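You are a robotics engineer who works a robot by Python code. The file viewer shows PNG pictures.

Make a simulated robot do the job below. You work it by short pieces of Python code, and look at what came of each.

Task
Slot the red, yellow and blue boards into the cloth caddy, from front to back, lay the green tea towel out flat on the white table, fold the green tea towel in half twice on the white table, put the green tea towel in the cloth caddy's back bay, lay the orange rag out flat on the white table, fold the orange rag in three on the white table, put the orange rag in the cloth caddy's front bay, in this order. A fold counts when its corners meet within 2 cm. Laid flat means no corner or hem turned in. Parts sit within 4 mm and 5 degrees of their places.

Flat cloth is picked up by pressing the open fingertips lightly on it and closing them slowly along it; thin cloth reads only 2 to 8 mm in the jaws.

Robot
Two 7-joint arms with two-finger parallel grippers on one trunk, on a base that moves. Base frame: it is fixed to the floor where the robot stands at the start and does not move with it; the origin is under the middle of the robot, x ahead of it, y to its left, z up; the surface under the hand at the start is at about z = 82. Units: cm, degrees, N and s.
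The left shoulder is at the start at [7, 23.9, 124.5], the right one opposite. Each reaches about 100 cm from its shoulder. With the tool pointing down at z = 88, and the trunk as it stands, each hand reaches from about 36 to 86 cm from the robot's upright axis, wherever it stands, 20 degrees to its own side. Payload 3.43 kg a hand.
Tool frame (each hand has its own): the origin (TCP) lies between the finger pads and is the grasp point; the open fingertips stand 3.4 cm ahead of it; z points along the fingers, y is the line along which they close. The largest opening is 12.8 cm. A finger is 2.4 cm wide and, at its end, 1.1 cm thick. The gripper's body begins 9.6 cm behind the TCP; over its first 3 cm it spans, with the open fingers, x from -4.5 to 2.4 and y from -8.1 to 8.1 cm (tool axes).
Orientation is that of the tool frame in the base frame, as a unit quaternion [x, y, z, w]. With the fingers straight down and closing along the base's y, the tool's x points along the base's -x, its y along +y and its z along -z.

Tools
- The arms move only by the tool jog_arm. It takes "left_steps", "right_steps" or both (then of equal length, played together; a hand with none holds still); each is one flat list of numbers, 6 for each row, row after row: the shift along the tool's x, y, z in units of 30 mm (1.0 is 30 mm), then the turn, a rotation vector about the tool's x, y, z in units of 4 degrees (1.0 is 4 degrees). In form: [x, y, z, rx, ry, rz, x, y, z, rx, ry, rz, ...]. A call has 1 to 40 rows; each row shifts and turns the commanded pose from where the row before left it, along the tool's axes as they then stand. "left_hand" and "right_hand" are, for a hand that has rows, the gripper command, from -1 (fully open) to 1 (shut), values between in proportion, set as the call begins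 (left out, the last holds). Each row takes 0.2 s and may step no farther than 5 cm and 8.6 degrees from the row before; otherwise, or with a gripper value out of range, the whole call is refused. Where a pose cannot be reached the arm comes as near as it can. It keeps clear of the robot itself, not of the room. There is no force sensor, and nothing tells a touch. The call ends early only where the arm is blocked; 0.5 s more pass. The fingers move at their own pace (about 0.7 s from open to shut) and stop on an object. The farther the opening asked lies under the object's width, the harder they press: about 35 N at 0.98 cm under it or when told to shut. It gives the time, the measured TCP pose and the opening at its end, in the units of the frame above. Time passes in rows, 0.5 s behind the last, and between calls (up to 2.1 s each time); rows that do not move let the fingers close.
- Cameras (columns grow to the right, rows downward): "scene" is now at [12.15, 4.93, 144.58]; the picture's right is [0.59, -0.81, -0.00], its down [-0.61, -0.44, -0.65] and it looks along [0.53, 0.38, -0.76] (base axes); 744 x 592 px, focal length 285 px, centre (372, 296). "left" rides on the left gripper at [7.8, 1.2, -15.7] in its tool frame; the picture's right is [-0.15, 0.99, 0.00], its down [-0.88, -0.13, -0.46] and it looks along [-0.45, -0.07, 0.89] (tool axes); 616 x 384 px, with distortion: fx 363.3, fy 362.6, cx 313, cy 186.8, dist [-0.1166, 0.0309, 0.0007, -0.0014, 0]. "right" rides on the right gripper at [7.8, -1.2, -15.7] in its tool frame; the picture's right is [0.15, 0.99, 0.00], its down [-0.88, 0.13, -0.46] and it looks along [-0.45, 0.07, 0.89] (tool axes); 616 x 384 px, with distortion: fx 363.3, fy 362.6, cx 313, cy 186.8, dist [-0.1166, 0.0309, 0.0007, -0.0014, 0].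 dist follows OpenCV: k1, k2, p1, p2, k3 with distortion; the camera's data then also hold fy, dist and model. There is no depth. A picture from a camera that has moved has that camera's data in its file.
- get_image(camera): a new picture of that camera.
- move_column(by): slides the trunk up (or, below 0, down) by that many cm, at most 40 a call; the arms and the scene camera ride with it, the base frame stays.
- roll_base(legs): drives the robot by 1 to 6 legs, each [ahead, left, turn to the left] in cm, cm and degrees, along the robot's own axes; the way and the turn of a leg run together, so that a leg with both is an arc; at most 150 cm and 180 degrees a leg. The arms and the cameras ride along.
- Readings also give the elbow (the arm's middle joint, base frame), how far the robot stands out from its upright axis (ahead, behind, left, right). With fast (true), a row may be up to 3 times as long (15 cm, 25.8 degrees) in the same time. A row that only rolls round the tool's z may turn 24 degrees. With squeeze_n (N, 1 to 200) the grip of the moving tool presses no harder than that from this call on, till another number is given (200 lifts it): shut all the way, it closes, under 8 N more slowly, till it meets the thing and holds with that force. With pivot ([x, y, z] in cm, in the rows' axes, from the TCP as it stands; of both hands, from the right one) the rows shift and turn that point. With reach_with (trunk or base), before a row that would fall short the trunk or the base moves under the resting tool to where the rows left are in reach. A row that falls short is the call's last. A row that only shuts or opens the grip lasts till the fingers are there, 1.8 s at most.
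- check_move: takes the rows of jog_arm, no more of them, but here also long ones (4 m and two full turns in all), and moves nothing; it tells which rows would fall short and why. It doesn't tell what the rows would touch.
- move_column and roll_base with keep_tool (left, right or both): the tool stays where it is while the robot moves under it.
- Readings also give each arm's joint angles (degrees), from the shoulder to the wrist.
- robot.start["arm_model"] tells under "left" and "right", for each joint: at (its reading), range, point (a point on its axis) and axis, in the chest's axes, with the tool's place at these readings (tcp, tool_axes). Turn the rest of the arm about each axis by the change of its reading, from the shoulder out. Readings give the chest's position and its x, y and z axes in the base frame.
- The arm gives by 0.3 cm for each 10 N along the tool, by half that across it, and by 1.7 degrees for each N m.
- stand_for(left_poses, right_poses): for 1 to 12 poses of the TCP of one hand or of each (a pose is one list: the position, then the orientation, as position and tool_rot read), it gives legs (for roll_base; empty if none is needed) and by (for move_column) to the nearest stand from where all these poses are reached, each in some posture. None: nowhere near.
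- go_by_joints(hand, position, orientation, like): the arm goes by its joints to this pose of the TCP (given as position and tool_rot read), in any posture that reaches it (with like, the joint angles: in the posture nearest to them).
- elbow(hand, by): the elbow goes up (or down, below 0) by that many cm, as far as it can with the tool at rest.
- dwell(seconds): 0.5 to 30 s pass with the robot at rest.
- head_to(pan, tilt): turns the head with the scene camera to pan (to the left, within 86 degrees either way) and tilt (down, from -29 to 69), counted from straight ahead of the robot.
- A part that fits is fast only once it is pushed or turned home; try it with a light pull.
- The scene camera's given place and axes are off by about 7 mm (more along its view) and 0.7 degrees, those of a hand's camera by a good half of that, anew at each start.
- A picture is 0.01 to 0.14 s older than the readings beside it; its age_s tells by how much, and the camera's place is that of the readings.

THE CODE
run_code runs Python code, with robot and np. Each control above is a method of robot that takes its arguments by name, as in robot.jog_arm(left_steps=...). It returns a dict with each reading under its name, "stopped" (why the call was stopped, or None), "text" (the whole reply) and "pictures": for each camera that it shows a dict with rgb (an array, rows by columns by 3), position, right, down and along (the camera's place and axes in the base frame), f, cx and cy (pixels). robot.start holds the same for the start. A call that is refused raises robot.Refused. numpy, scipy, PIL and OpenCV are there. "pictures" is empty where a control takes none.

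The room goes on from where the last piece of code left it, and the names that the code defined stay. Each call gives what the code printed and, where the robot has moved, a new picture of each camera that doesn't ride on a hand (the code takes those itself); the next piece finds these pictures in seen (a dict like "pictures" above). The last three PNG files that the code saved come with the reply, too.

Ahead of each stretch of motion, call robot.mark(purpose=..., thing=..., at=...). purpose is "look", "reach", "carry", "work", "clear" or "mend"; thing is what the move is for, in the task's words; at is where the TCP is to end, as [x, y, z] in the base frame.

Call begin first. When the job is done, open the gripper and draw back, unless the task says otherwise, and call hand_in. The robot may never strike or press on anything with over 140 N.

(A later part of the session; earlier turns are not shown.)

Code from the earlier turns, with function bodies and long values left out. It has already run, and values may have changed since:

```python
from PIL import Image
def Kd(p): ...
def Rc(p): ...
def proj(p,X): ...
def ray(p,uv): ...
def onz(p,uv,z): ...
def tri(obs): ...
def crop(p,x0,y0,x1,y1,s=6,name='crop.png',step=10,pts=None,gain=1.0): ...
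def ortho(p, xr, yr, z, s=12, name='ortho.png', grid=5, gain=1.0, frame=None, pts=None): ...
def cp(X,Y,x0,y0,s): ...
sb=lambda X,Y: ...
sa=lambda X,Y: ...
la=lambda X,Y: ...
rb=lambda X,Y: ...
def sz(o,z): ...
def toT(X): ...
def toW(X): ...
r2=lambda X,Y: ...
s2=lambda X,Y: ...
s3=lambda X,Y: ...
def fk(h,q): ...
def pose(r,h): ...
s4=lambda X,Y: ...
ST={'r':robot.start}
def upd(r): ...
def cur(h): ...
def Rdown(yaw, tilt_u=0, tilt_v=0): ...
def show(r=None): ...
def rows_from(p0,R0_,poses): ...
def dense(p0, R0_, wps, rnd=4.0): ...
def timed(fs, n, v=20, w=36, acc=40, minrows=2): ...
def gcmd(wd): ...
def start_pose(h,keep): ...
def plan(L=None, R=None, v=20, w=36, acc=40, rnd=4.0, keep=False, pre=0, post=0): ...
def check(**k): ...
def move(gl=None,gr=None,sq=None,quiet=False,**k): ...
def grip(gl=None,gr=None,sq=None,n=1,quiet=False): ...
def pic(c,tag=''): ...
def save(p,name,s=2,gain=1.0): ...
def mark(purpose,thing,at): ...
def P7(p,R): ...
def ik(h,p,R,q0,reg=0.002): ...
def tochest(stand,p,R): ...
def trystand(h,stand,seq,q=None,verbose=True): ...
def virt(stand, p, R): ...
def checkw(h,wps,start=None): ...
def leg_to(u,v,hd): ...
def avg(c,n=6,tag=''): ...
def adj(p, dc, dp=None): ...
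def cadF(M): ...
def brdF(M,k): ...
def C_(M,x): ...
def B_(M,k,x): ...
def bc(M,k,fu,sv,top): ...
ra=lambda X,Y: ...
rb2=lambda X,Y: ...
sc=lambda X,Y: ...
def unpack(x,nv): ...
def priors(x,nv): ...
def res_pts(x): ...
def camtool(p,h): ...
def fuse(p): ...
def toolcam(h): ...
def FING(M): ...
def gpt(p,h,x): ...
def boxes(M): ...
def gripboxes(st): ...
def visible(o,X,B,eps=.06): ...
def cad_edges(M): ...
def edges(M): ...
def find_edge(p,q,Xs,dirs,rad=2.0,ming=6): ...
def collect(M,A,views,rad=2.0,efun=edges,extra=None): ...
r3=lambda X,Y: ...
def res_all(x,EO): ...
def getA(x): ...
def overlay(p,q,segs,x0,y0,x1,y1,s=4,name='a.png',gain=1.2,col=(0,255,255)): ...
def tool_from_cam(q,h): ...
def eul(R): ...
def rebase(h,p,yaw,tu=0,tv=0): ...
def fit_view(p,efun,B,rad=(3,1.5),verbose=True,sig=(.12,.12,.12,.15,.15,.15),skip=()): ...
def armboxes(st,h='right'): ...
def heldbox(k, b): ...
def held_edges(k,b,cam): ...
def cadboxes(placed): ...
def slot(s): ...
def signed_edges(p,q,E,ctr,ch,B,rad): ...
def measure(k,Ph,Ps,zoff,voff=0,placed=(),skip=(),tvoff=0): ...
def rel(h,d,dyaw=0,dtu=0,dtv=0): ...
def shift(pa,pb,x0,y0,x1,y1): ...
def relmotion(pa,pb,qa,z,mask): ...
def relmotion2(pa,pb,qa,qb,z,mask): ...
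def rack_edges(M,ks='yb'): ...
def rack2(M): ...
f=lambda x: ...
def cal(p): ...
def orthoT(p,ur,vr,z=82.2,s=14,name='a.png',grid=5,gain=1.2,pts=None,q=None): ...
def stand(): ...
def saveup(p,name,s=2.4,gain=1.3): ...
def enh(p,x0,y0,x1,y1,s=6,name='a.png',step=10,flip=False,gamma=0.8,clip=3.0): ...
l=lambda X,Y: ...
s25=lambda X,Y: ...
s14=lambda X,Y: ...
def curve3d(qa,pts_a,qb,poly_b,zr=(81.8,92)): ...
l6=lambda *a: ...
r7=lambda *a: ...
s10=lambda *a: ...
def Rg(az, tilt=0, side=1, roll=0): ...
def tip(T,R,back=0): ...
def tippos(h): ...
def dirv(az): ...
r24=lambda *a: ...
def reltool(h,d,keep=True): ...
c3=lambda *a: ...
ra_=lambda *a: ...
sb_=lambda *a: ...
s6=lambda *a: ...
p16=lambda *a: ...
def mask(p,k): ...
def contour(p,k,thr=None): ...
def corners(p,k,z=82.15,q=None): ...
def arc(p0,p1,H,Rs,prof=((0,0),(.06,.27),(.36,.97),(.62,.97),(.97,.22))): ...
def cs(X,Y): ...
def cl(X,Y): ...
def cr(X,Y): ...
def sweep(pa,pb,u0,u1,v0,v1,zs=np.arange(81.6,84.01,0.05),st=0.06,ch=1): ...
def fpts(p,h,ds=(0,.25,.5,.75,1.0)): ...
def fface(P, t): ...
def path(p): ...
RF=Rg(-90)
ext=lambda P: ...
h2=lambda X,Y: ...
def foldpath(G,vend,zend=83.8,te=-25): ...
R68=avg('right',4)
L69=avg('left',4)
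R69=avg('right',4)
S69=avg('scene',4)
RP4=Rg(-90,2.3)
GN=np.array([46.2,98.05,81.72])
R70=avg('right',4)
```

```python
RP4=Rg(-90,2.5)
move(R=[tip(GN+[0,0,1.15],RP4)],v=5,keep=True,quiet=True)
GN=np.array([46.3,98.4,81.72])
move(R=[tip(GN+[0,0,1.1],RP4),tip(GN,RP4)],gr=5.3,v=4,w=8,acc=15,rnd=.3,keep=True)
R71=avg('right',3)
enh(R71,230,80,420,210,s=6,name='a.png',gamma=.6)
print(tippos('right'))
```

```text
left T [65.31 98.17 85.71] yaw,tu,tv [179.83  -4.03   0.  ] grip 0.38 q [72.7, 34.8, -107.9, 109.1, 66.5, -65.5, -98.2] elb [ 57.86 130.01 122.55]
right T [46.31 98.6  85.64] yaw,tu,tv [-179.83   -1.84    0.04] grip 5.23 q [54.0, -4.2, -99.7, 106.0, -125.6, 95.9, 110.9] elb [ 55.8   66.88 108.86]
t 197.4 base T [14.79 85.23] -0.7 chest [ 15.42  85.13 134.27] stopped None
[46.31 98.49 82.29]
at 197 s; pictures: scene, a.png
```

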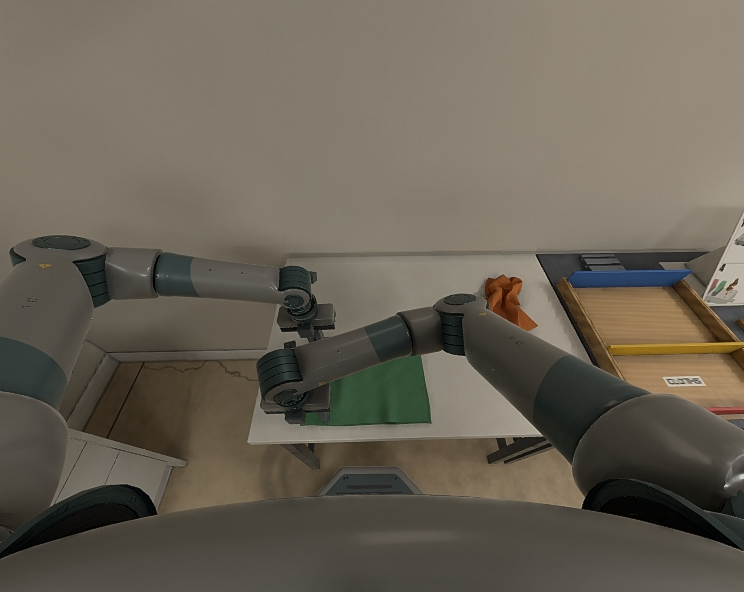

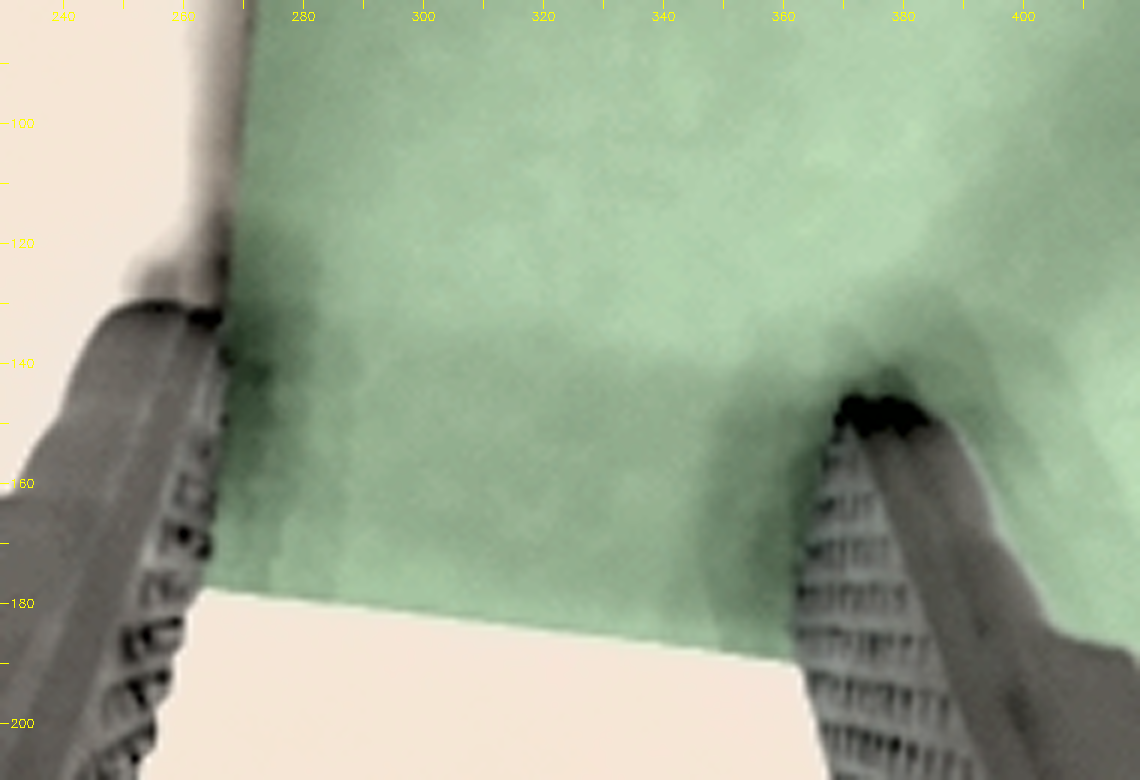

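```python
mark('work','green tea towel',[46.3,98.1,85.6])
RP5=Rg(-90,3.3)
move(R=[tip(GN+[0,-0.3,0],RP5)],gr=3.6,sq=40,v=2,w=5,keep=True)
R72=avg('right',3);S72=avg('scene',4)
enh(R72,230,80,420,225,s=6,name='a.png',gamma=.6)
crop(S72,285,395,355,440,s=16,name='b.png',gain=1.8,step=5)
print(tippos('right'))
```

```text
left T [65.33 98.19 85.71] yaw,tu,tv [179.83  -4.14   0.01] grip 0.38 q [72.7, 34.8, -107.9, 109.1, 66.5, -65.5, -98.2] elb [ 57.86 130.01 122.55]
right T [46.34 98.57 85.66] yaw,tu,tv [-179.71   -2.33   -0.38] grip 3.42 q [54.0, -4.6, -99.9, 105.9, -125.7, 96.3, 111.2] elb [ 55.9   66.99 109.31]
t 198.5 base T [14.79 85.24] -0.7 chest [ 15.37  85.16 134.27] stopped None
[46.36 98.44 82.31]
at 199 s; pictures: scene, a.png, b.png
```

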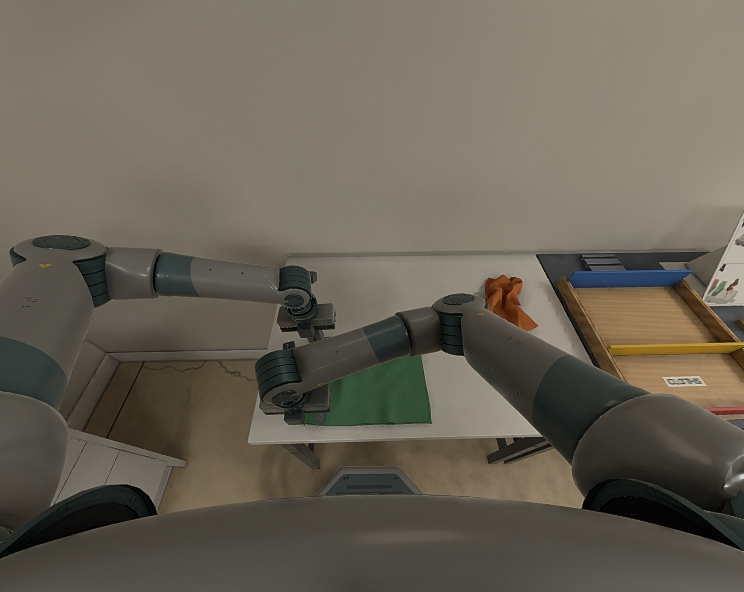

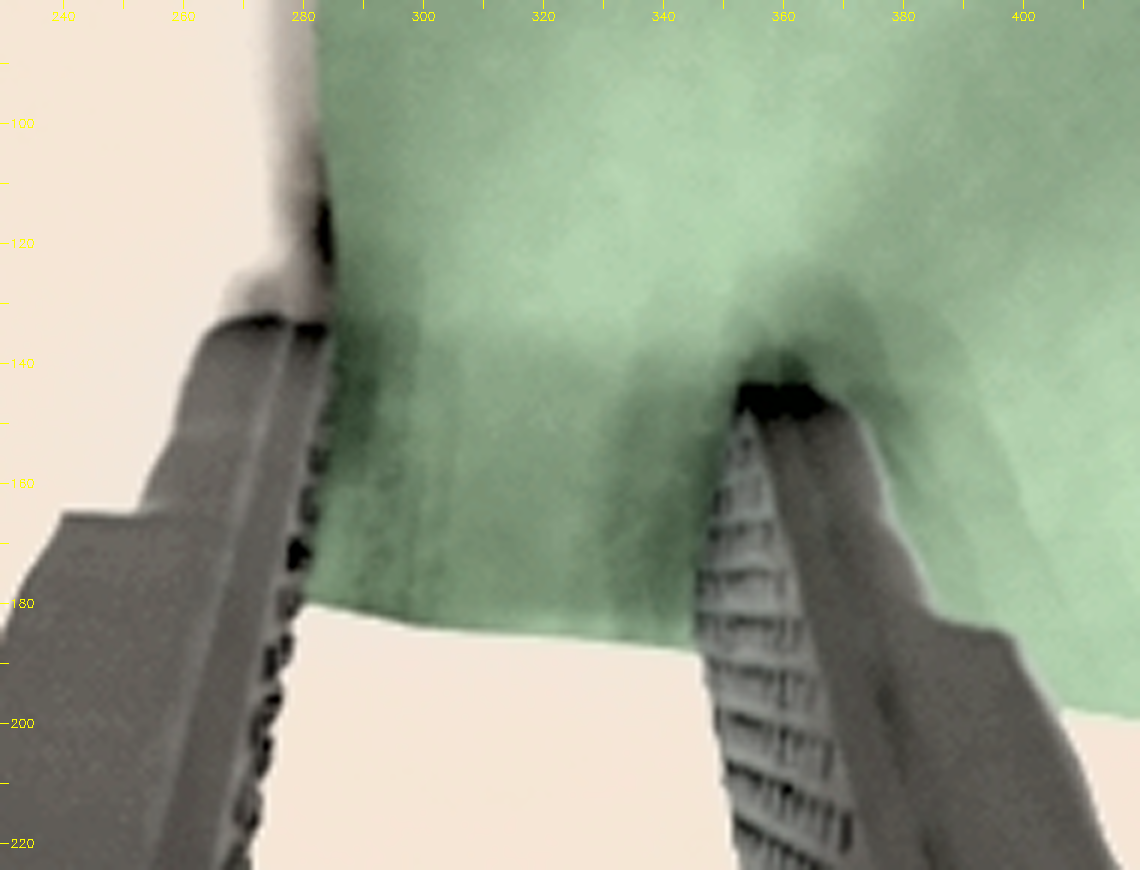

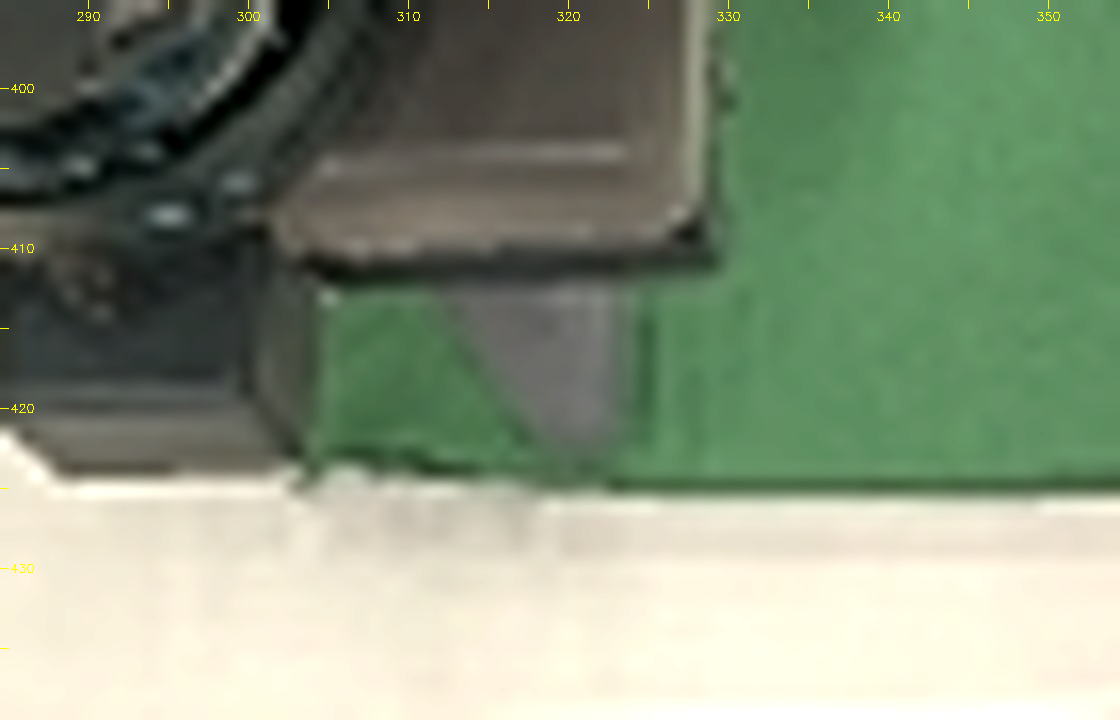

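```python
RP6=Rg(-90,4.6)
move(R=[tip(GN+[0,-0.5,0.03],RP6)],gr=2.0,sq=40,v=2,w=6,keep=True,quiet=True)
R73=avg('right',3);S73=avg('scene',3)
print(ST['r']['right_grip_width'],tippos('right'))
enh(R73,250,80,400,225,s=6,name='a.png',gamma=.6)
crop(S73,285,395,355,440,s=16,name='b.png',gain=1.8,step=5)
```

```text
2.03 [46.34 98.16 82.25]
at 200 s; pictures: scene, a.png, b.png
```

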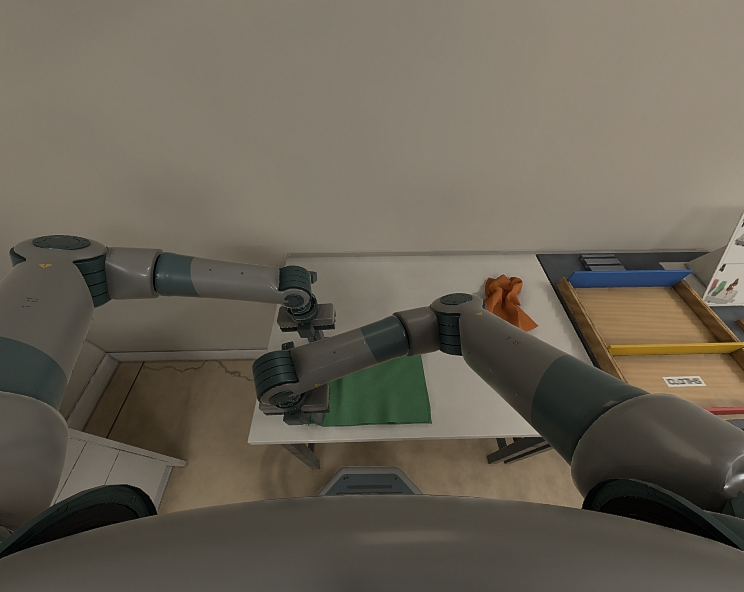

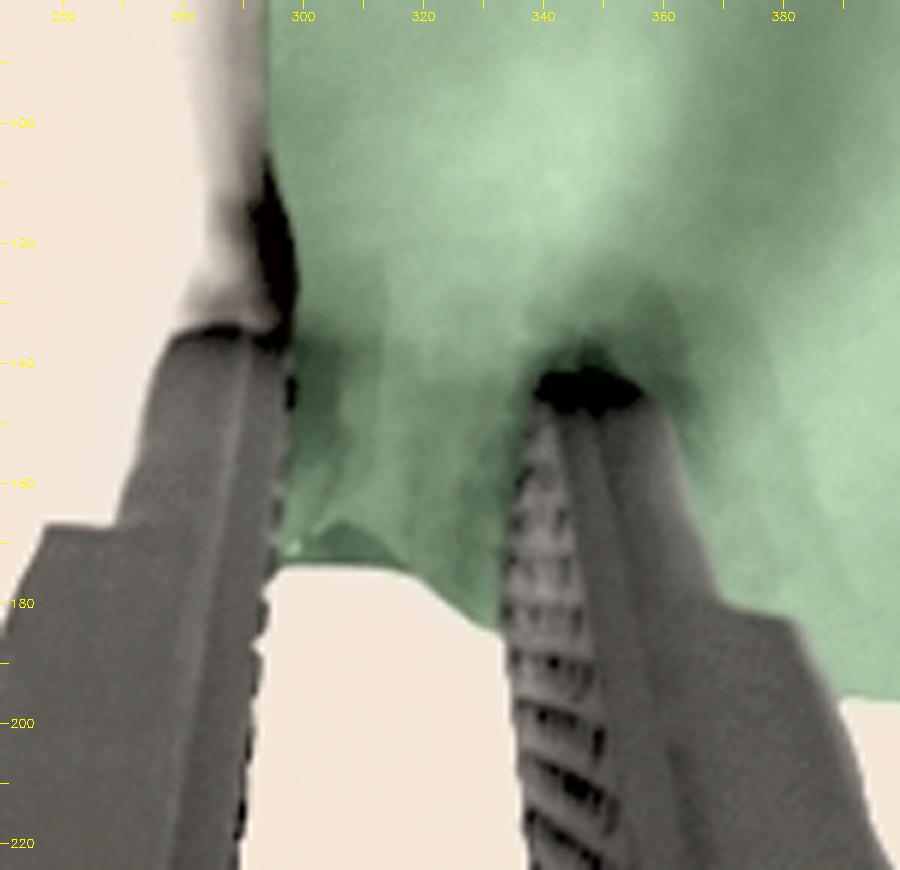

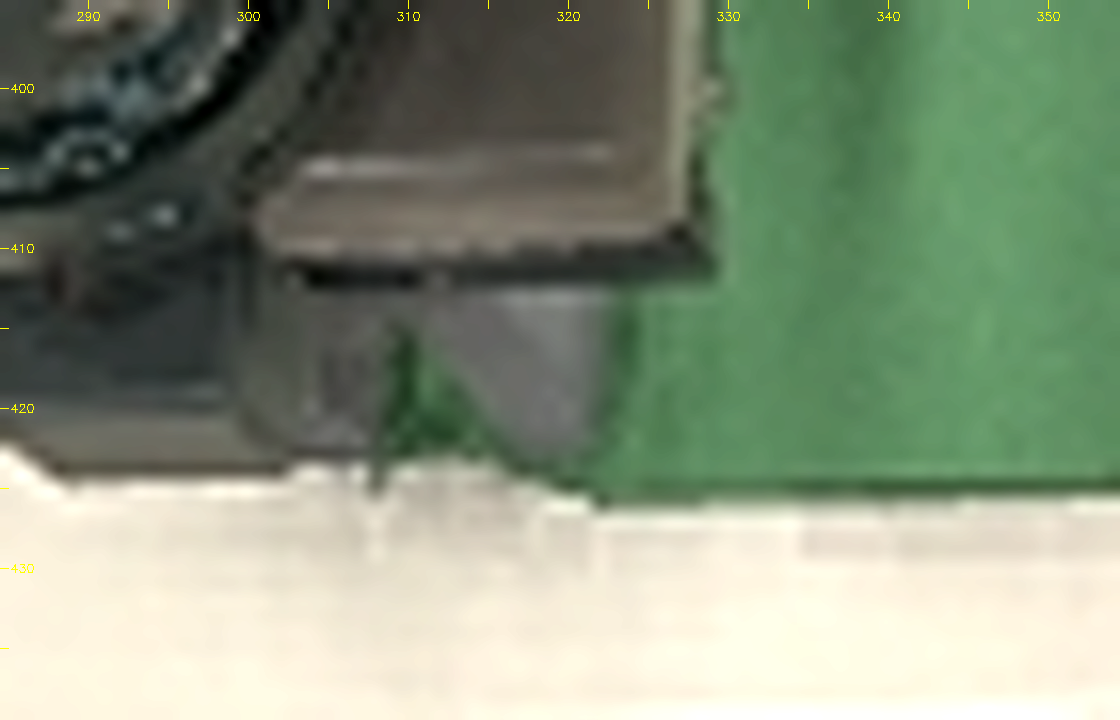

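```python
grip(gr=0.9,sq=40,quiet=True);print(ST['r']['right_grip_width'])
R74=avg('right',2)
grip(gr=0,sq=200)
R75=avg('right',3);S75=avg('scene',3)
enh(R74,250,60,400,225,s=6,name='a.png',gamma=.6)
enh(R75,250,60,400,225,s=6,name='b.png',gamma=.6)
crop(S75,285,395,355,440,s=16,name='c.png',gain=1.8,step=5)
```

```text
0.81
left T [65.32 98.18 85.71] yaw,tu,tv [179.83  -4.14   0.01] grip 0.38 q [72.7, 34.8, -107.9, 109.1, 66.5, -65.5, -98.2] elb [ 57.86 130.01 122.55]
right T [46.31 98.38 85.57] yaw,tu,tv [-179.82   -4.05   -0.35] grip 0.81 q [54.2, -5.3, -100.2, 105.2, -125.0, 97.7, 111.5] elb [ 55.94  67.63 108.88]
t 205.5 base T [14.79 85.24] -0.7 chest [ 15.36  85.17 134.27] stopped None
at 206 s; pictures: scene, a.png, b.png, c.png
```

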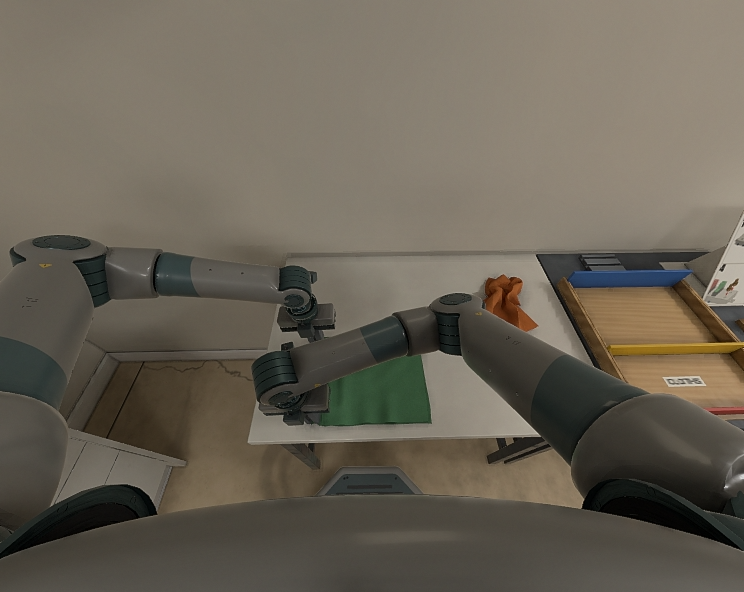

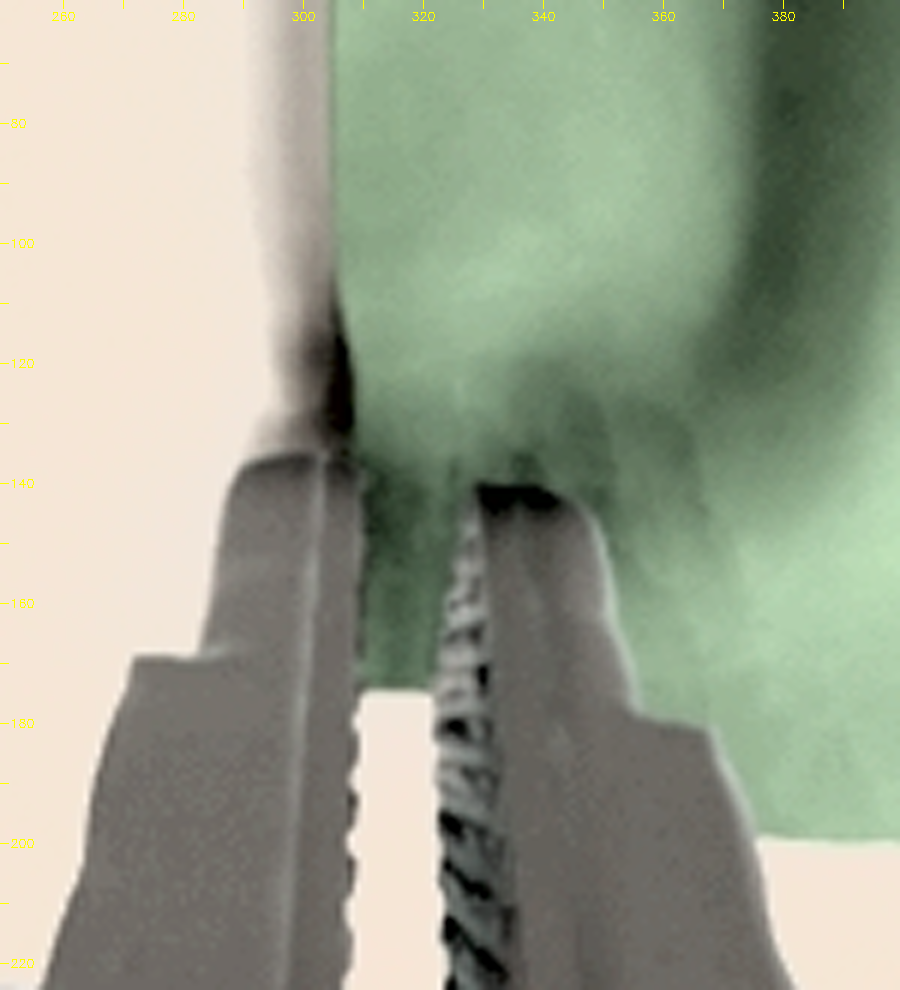

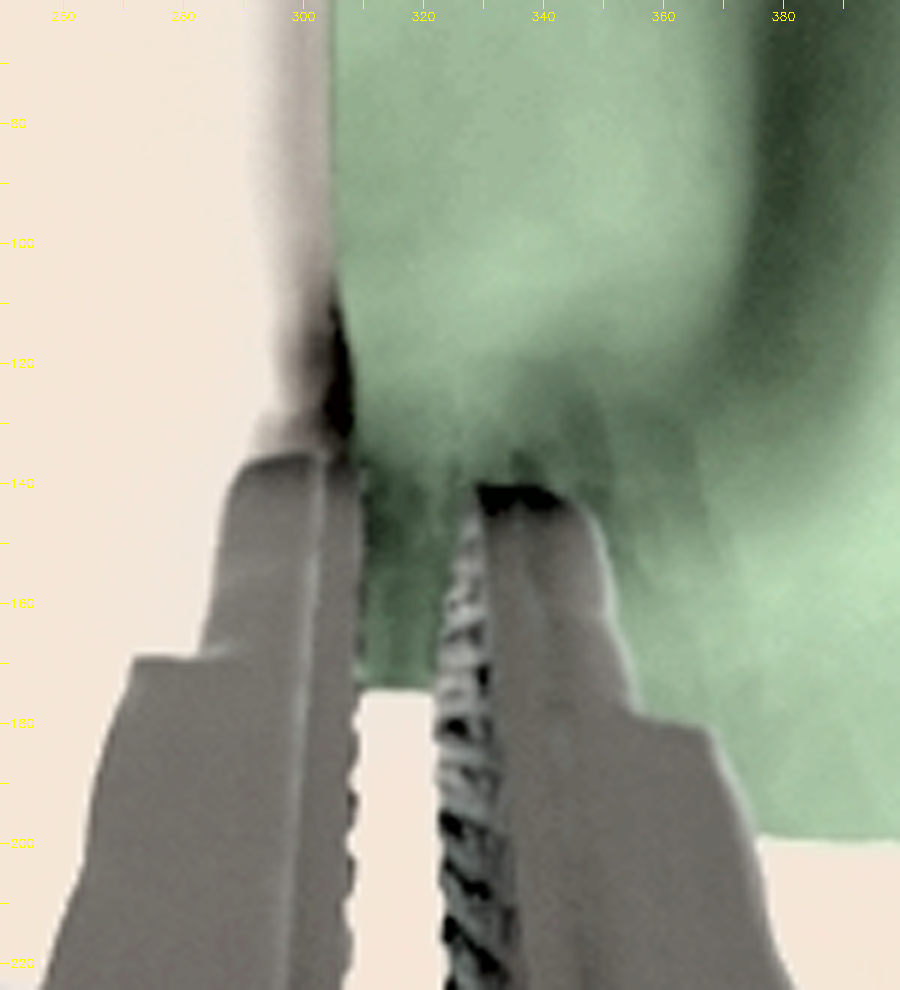

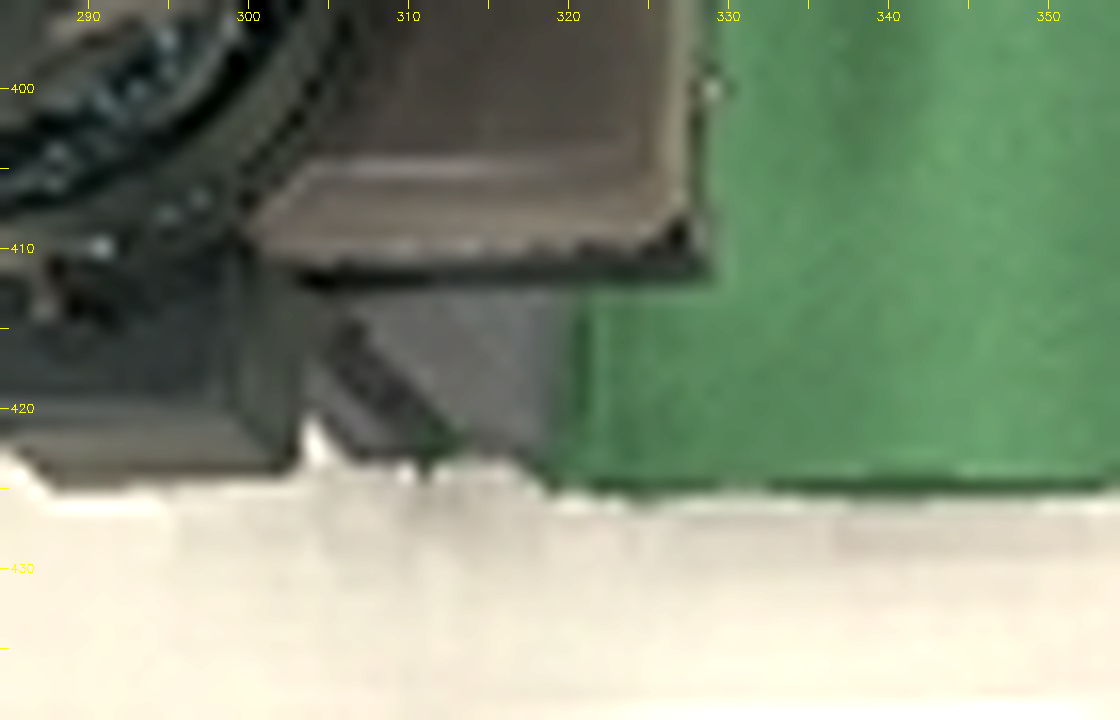

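```python
ims=[orthoT(p,(42,52),(84,104),z=82.2,s=55,name='t.png',gain=1.7,grid=1) for p in (R71,R72,R73,R75)]
ims=[np.array(i) if i is not None else None for i in ims]
print([None if i is None else i.shape for i in ims])
def ort(p,ur,vr,**k):
    orthoT(p,ur,vr,name='t.png',**k); return np.array(Image.open('t.png'))
A=[ort(p,(42.5,52),(84,104),z=82.2,s=50,gain=1.7,grid=1) for p in (R71,R72,R73,R75)]
Image.fromarray(np.vstack(A[:2])).save('a.png');Image.fromarray(np.vstack(A[2:])).save('b.png')
orthoT(S75,(40,62),(66,104),z=82.2,s=30,name='c.png',gain=1.6,grid=5)
```

```text
[(550, 1100, 3), (550, 1100, 3), (550, 1100, 3), (550, 1100, 3)]
at 206 s; pictures: a.png, b.png, c.png
```

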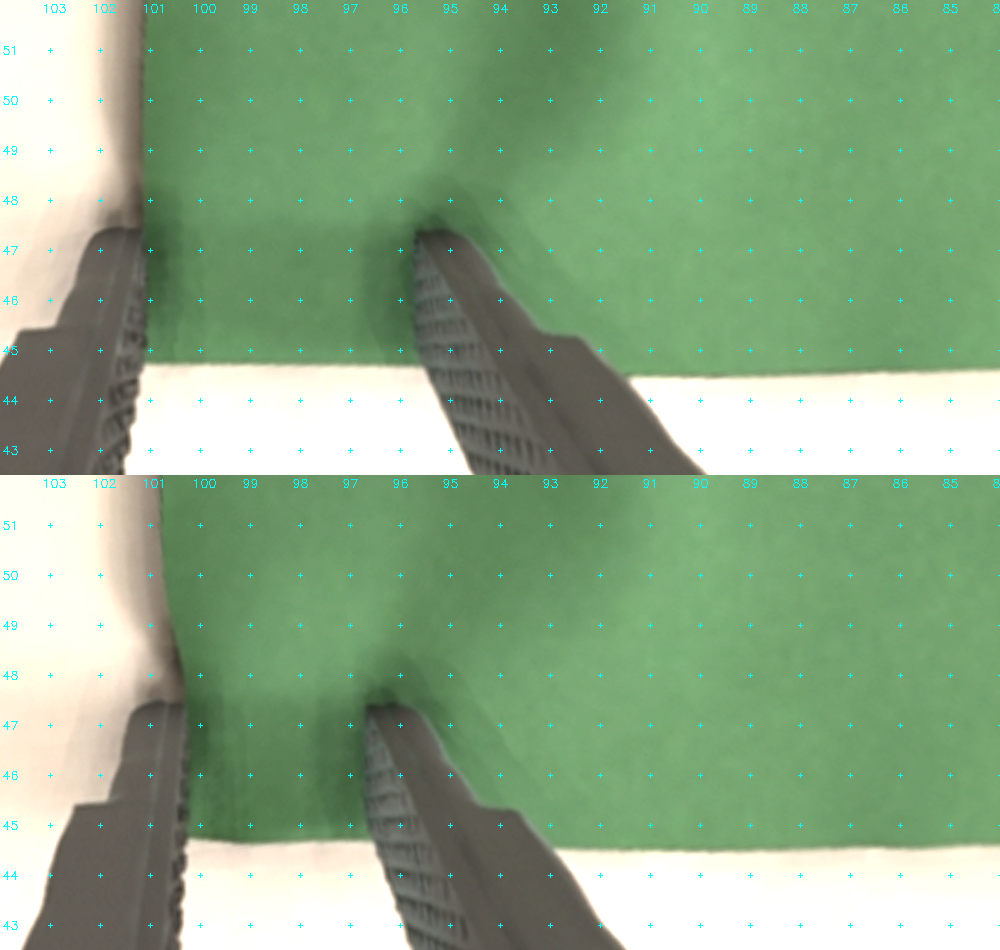

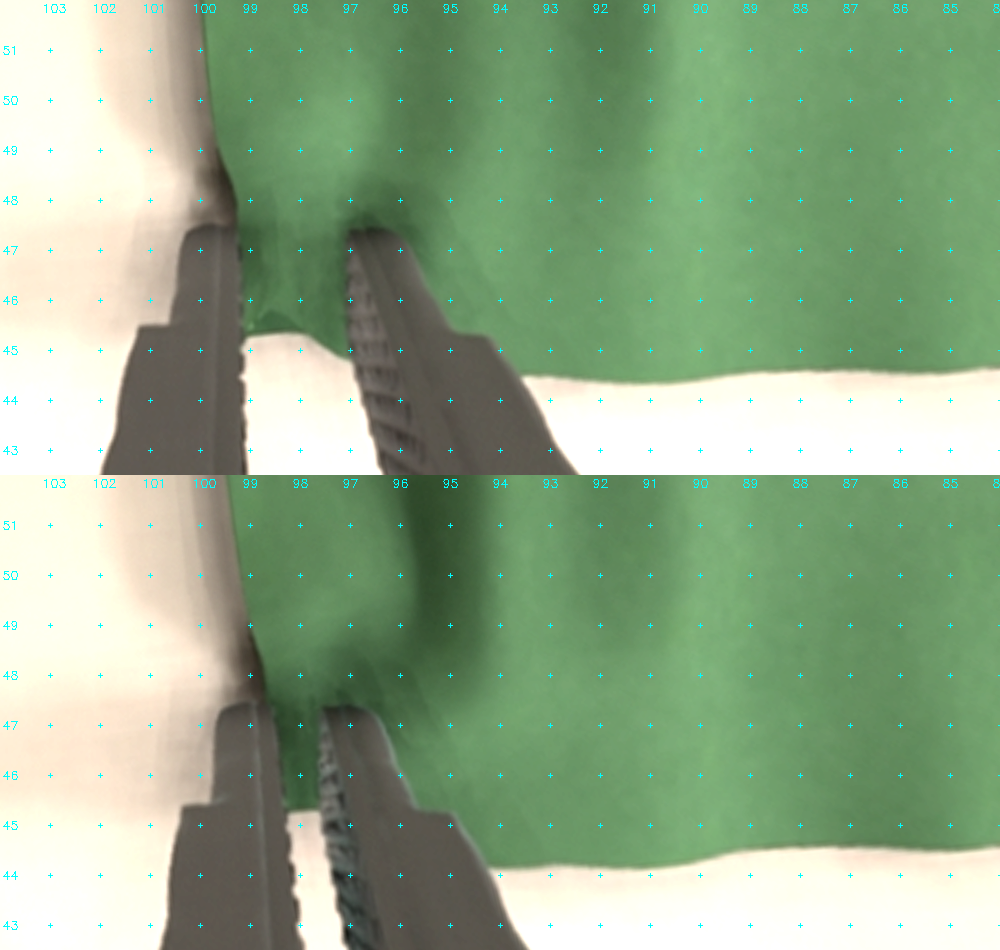

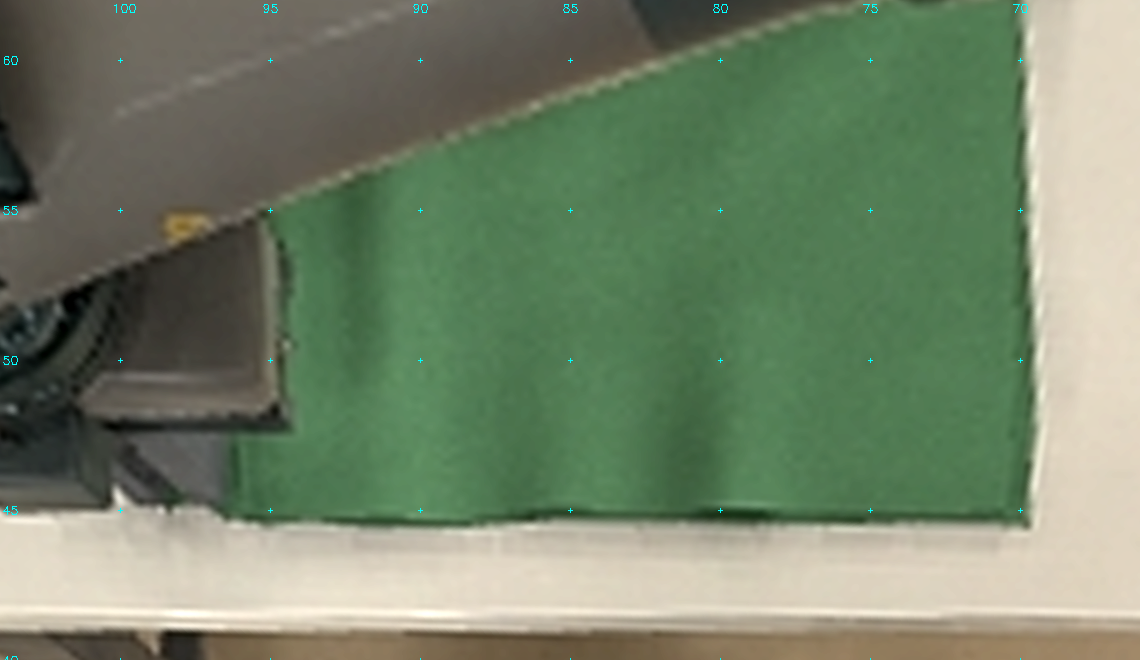

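```python
move(R=[rel('right',[0,0.1,0.42])],v=1.2,keep=True)
R76=avg('right',3);S76=avg('scene',3)
enh(R76,250,60,400,225,s=6,name='a.png',gamma=.6)
crop(S76,285,395,355,440,s=16,name='c.png',gain=1.8,step=5)
print(tippos('right'))
```

```text
left T [65.33 98.18 85.71] yaw,tu,tv [179.83  -4.14   0.01] grip 0.38 q [72.8, 34.8, -107.9, 109.3, 66.6, -65.6, -98.2] elb [ 57.79 130.01 122.33]
right T [46.31 98.18 85.65] yaw,tu,tv [-179.93   -4.29   -0.44] grip 0.0 q [54.8, -5.4, -100.6, 105.4, -124.4, 97.5, 112.0] elb [ 55.95  67.79 109.55]
t 206.5 base T [14.79 85.23] -0.7 chest [ 15.3   85.18 134.13] stopped None
[46.34 97.93 82.31]
at 207 s; pictures: scene, a.png, c.png
```

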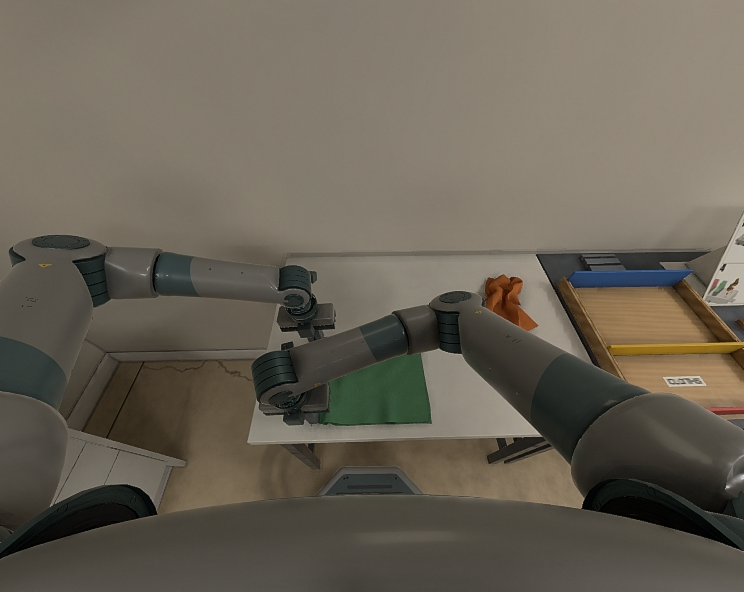

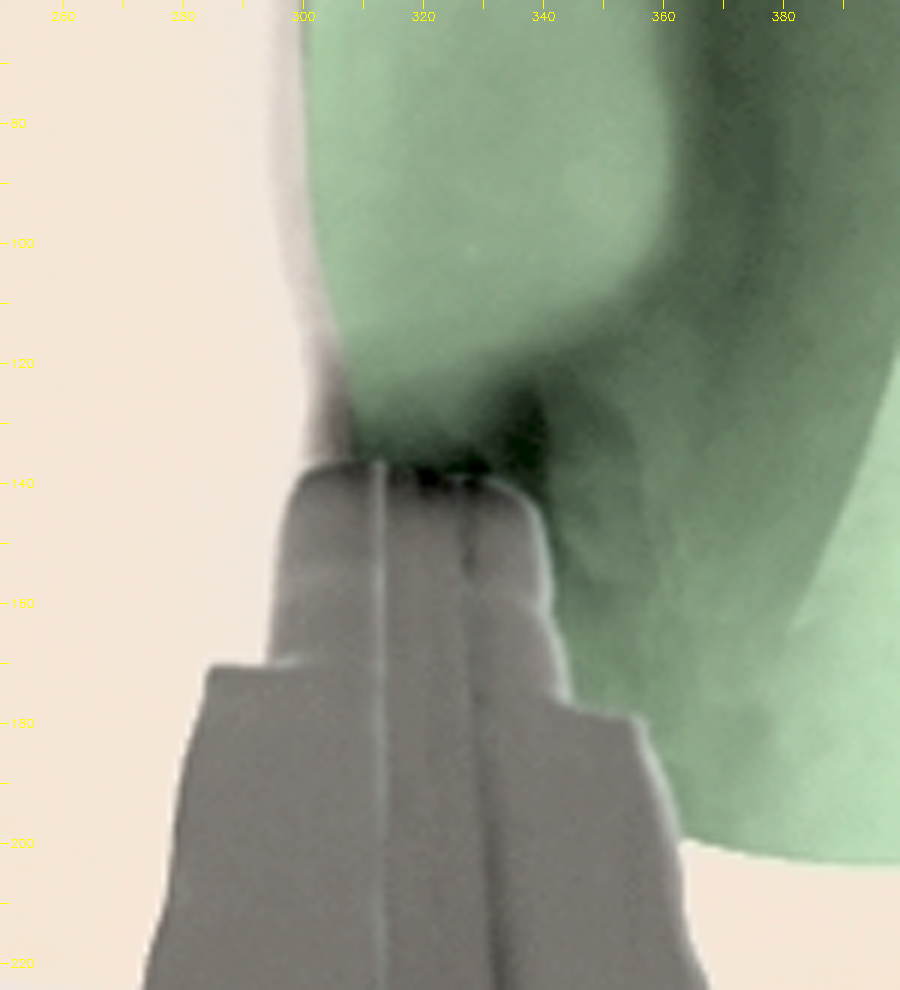

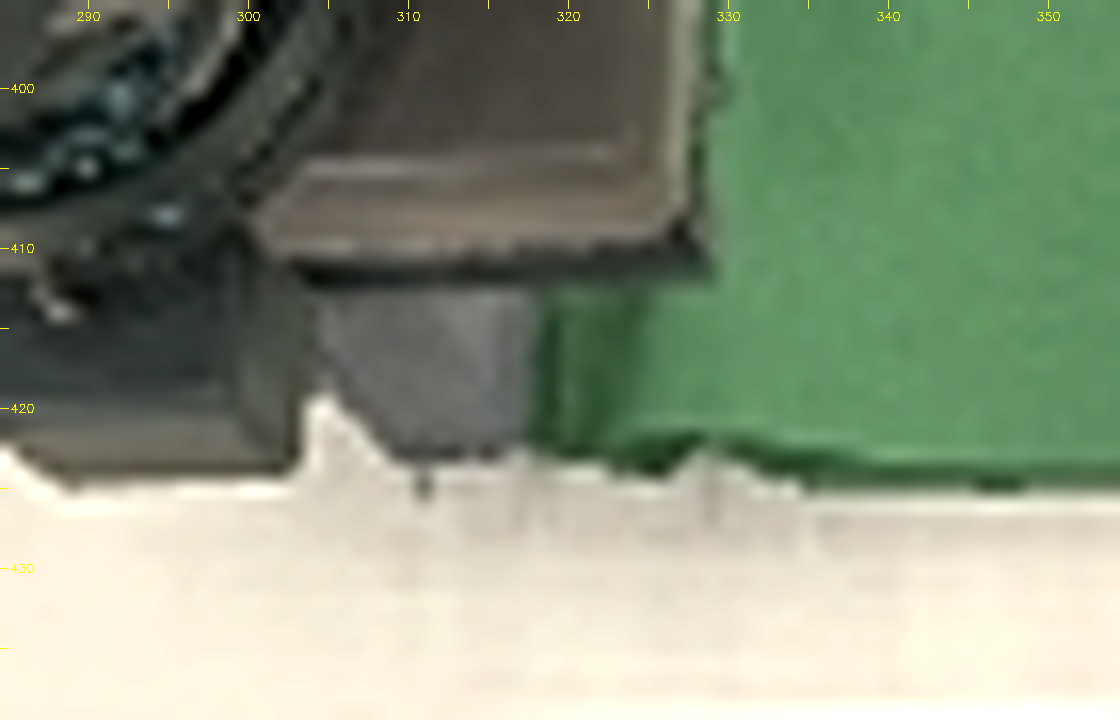

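```python
mark('mend','green tea towel',[46.2,97.0,88])
move(R=[tip([46.3,97.95,83.2],Rg(-90,3.5)),tip([46.2,97.0,84.9],Rg(-90,1.0))],v=5,w=10,rnd=.5,keep=True,quiet=True)
grip(gr=4.8,sq=200)
R77=avg('right',4);S77=avg('scene',4);L77=avg('left',3)
enh(R77,220,0,460,225,s=4,name='a.png',gamma=.7)
orthoT(R77,(41,56),(80,104),z=82.2,s=48,name='b.png',gain=1.6,grid=1)
crop(S77,285,385,385,440,s=12,name='c.png',gain=1.8,step=5)
print(tippos('right'))
```

```text
left T [65.33 98.18 85.71] yaw,tu,tv [179.83  -4.14   0.01] grip 0.38 q [72.8, 34.8, -107.9, 109.3, 66.6, -65.6, -98.2] elb [ 57.75 130.18 122.19]
right T [46.12 97.08 88.23] yaw,tu,tv [-179.94   -0.92   -0.04] grip 4.8 q [55.9, -2.5, -98.3, 111.7, -123.9, 97.7, 113.5] elb [ 56.81  65.57 110.18]
t 208.6 base T [14.79 85.24] -0.7 chest [ 15.33  85.17 134.14] stopped None
[46.12 97.02 84.88]
at 209 s; pictures: scene, a.png, b.png, c.png
```

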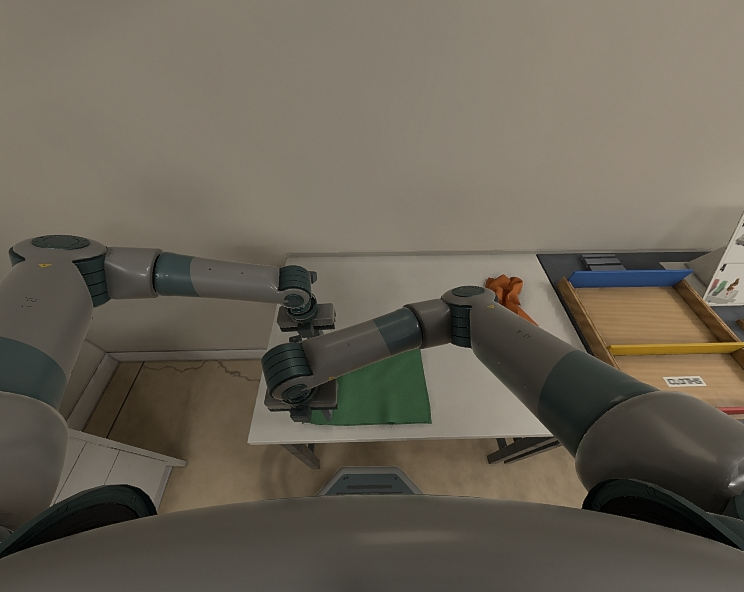

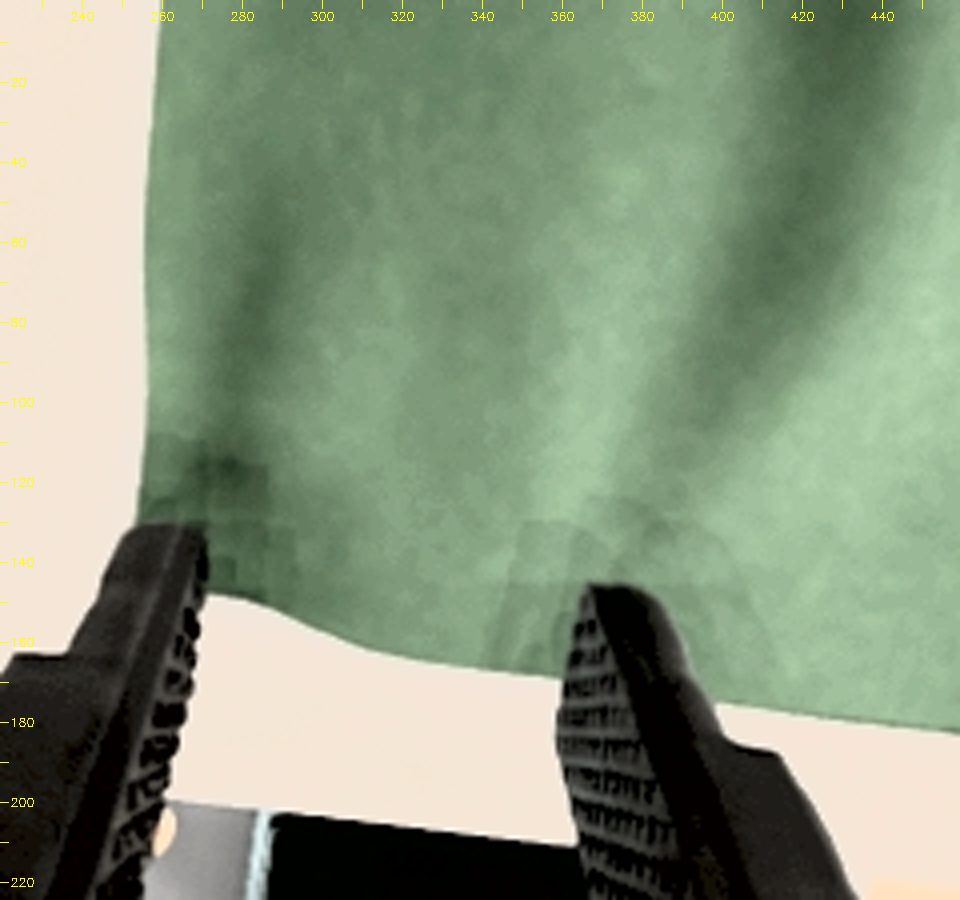

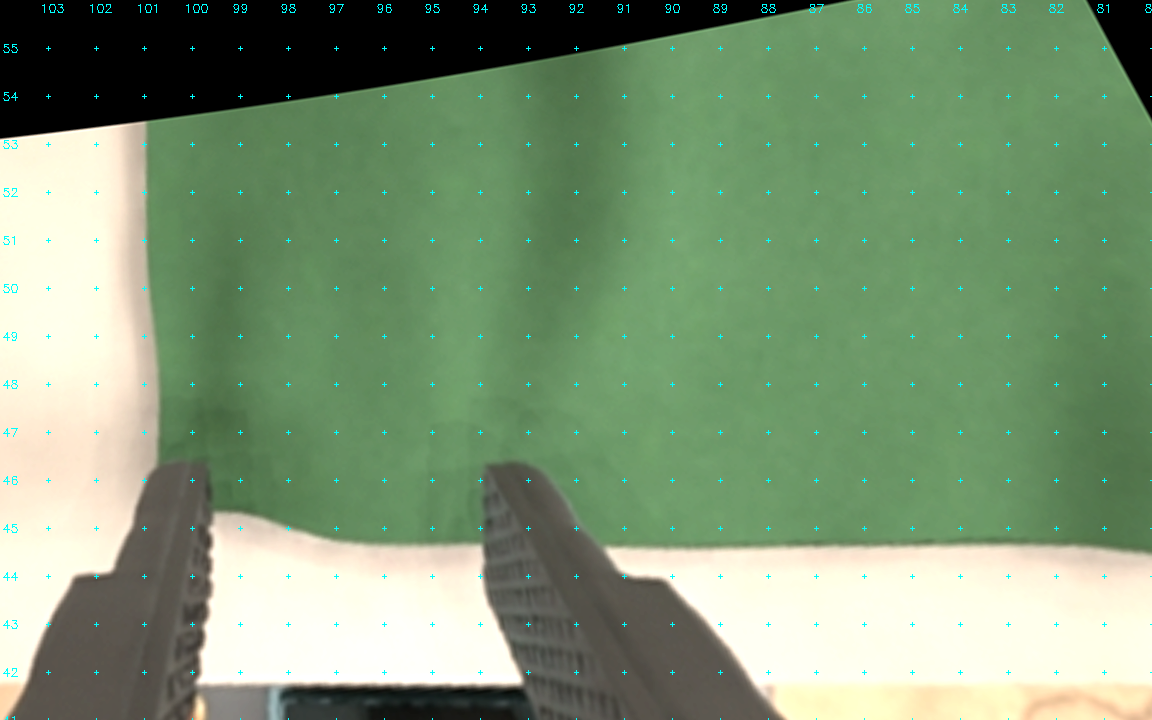

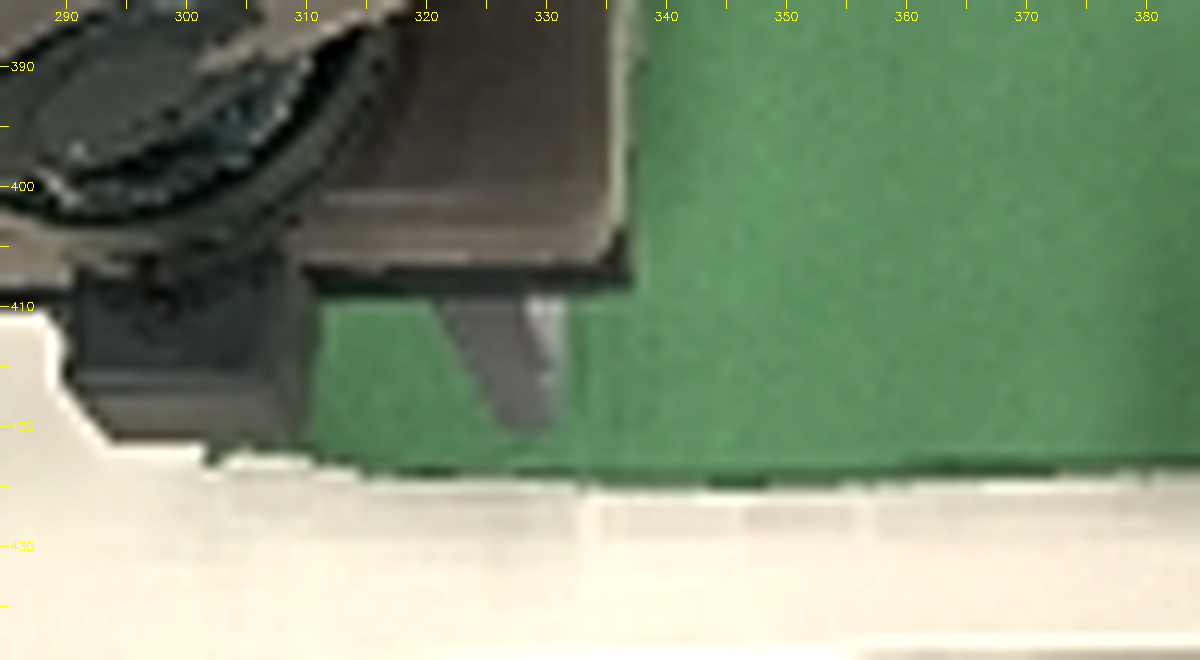

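```python
PN=np.array([46.7,85.2,81.78])
W_=[tip([46.4,91,85.2],RF),tip(PN+[0,0,2.2],RF),tip(PN,RF)]
c=check(R=W_,v=10)
mark('mend','green tea towel',W_[-1][0])
move(R=W_[:2],gr=6.6,v=12,rnd=1.5,quiet=True)
move(R=W_[2:],v=4,acc=15)
R78=avg('right',3);S78=avg('scene',3);print(tippos('right'))
grip(gr=4.9,sq=22,quiet=True);print(ST['r']['right_grip_width'])
R79=avg('right',3);S79=avg('scene',3)
A=[ort(p,(41,53),(66,104),z=82.25,s=32,gain=1.5,grid=1) for p in (R78,R79)]
Image.fromarray(np.vstack(A)).save('a.png')
crop(S79,295,385,440,440,s=9,name='c.png',gain=1.8,step=5)
```

```text
9 rows: every row is in reach
left T [65.31 98.17 85.71] yaw,tu,tv [179.83  -4.03   0.  ] grip 0.38 q [72.7, 34.8, -107.9, 109.2, 66.5, -65.5, -98.2] elb [ 57.75 130.18 122.19]
right T [46.62 85.2  85.63] yaw,tu,tv [179.7   0.    0. ] grip 6.63 q [55.1, 14.6, -101.1, 123.4, -129.0, 93.2, 110.4] elb [ 55.73  52.44 109.76]
t 211.8 base T [14.8  85.22] -0.7 chest [ 15.35  85.   134.24] stopped None
[46.62 85.2  82.28]
4.97
at 213 s; pictures: scene, t.png, a.png, c.png
```

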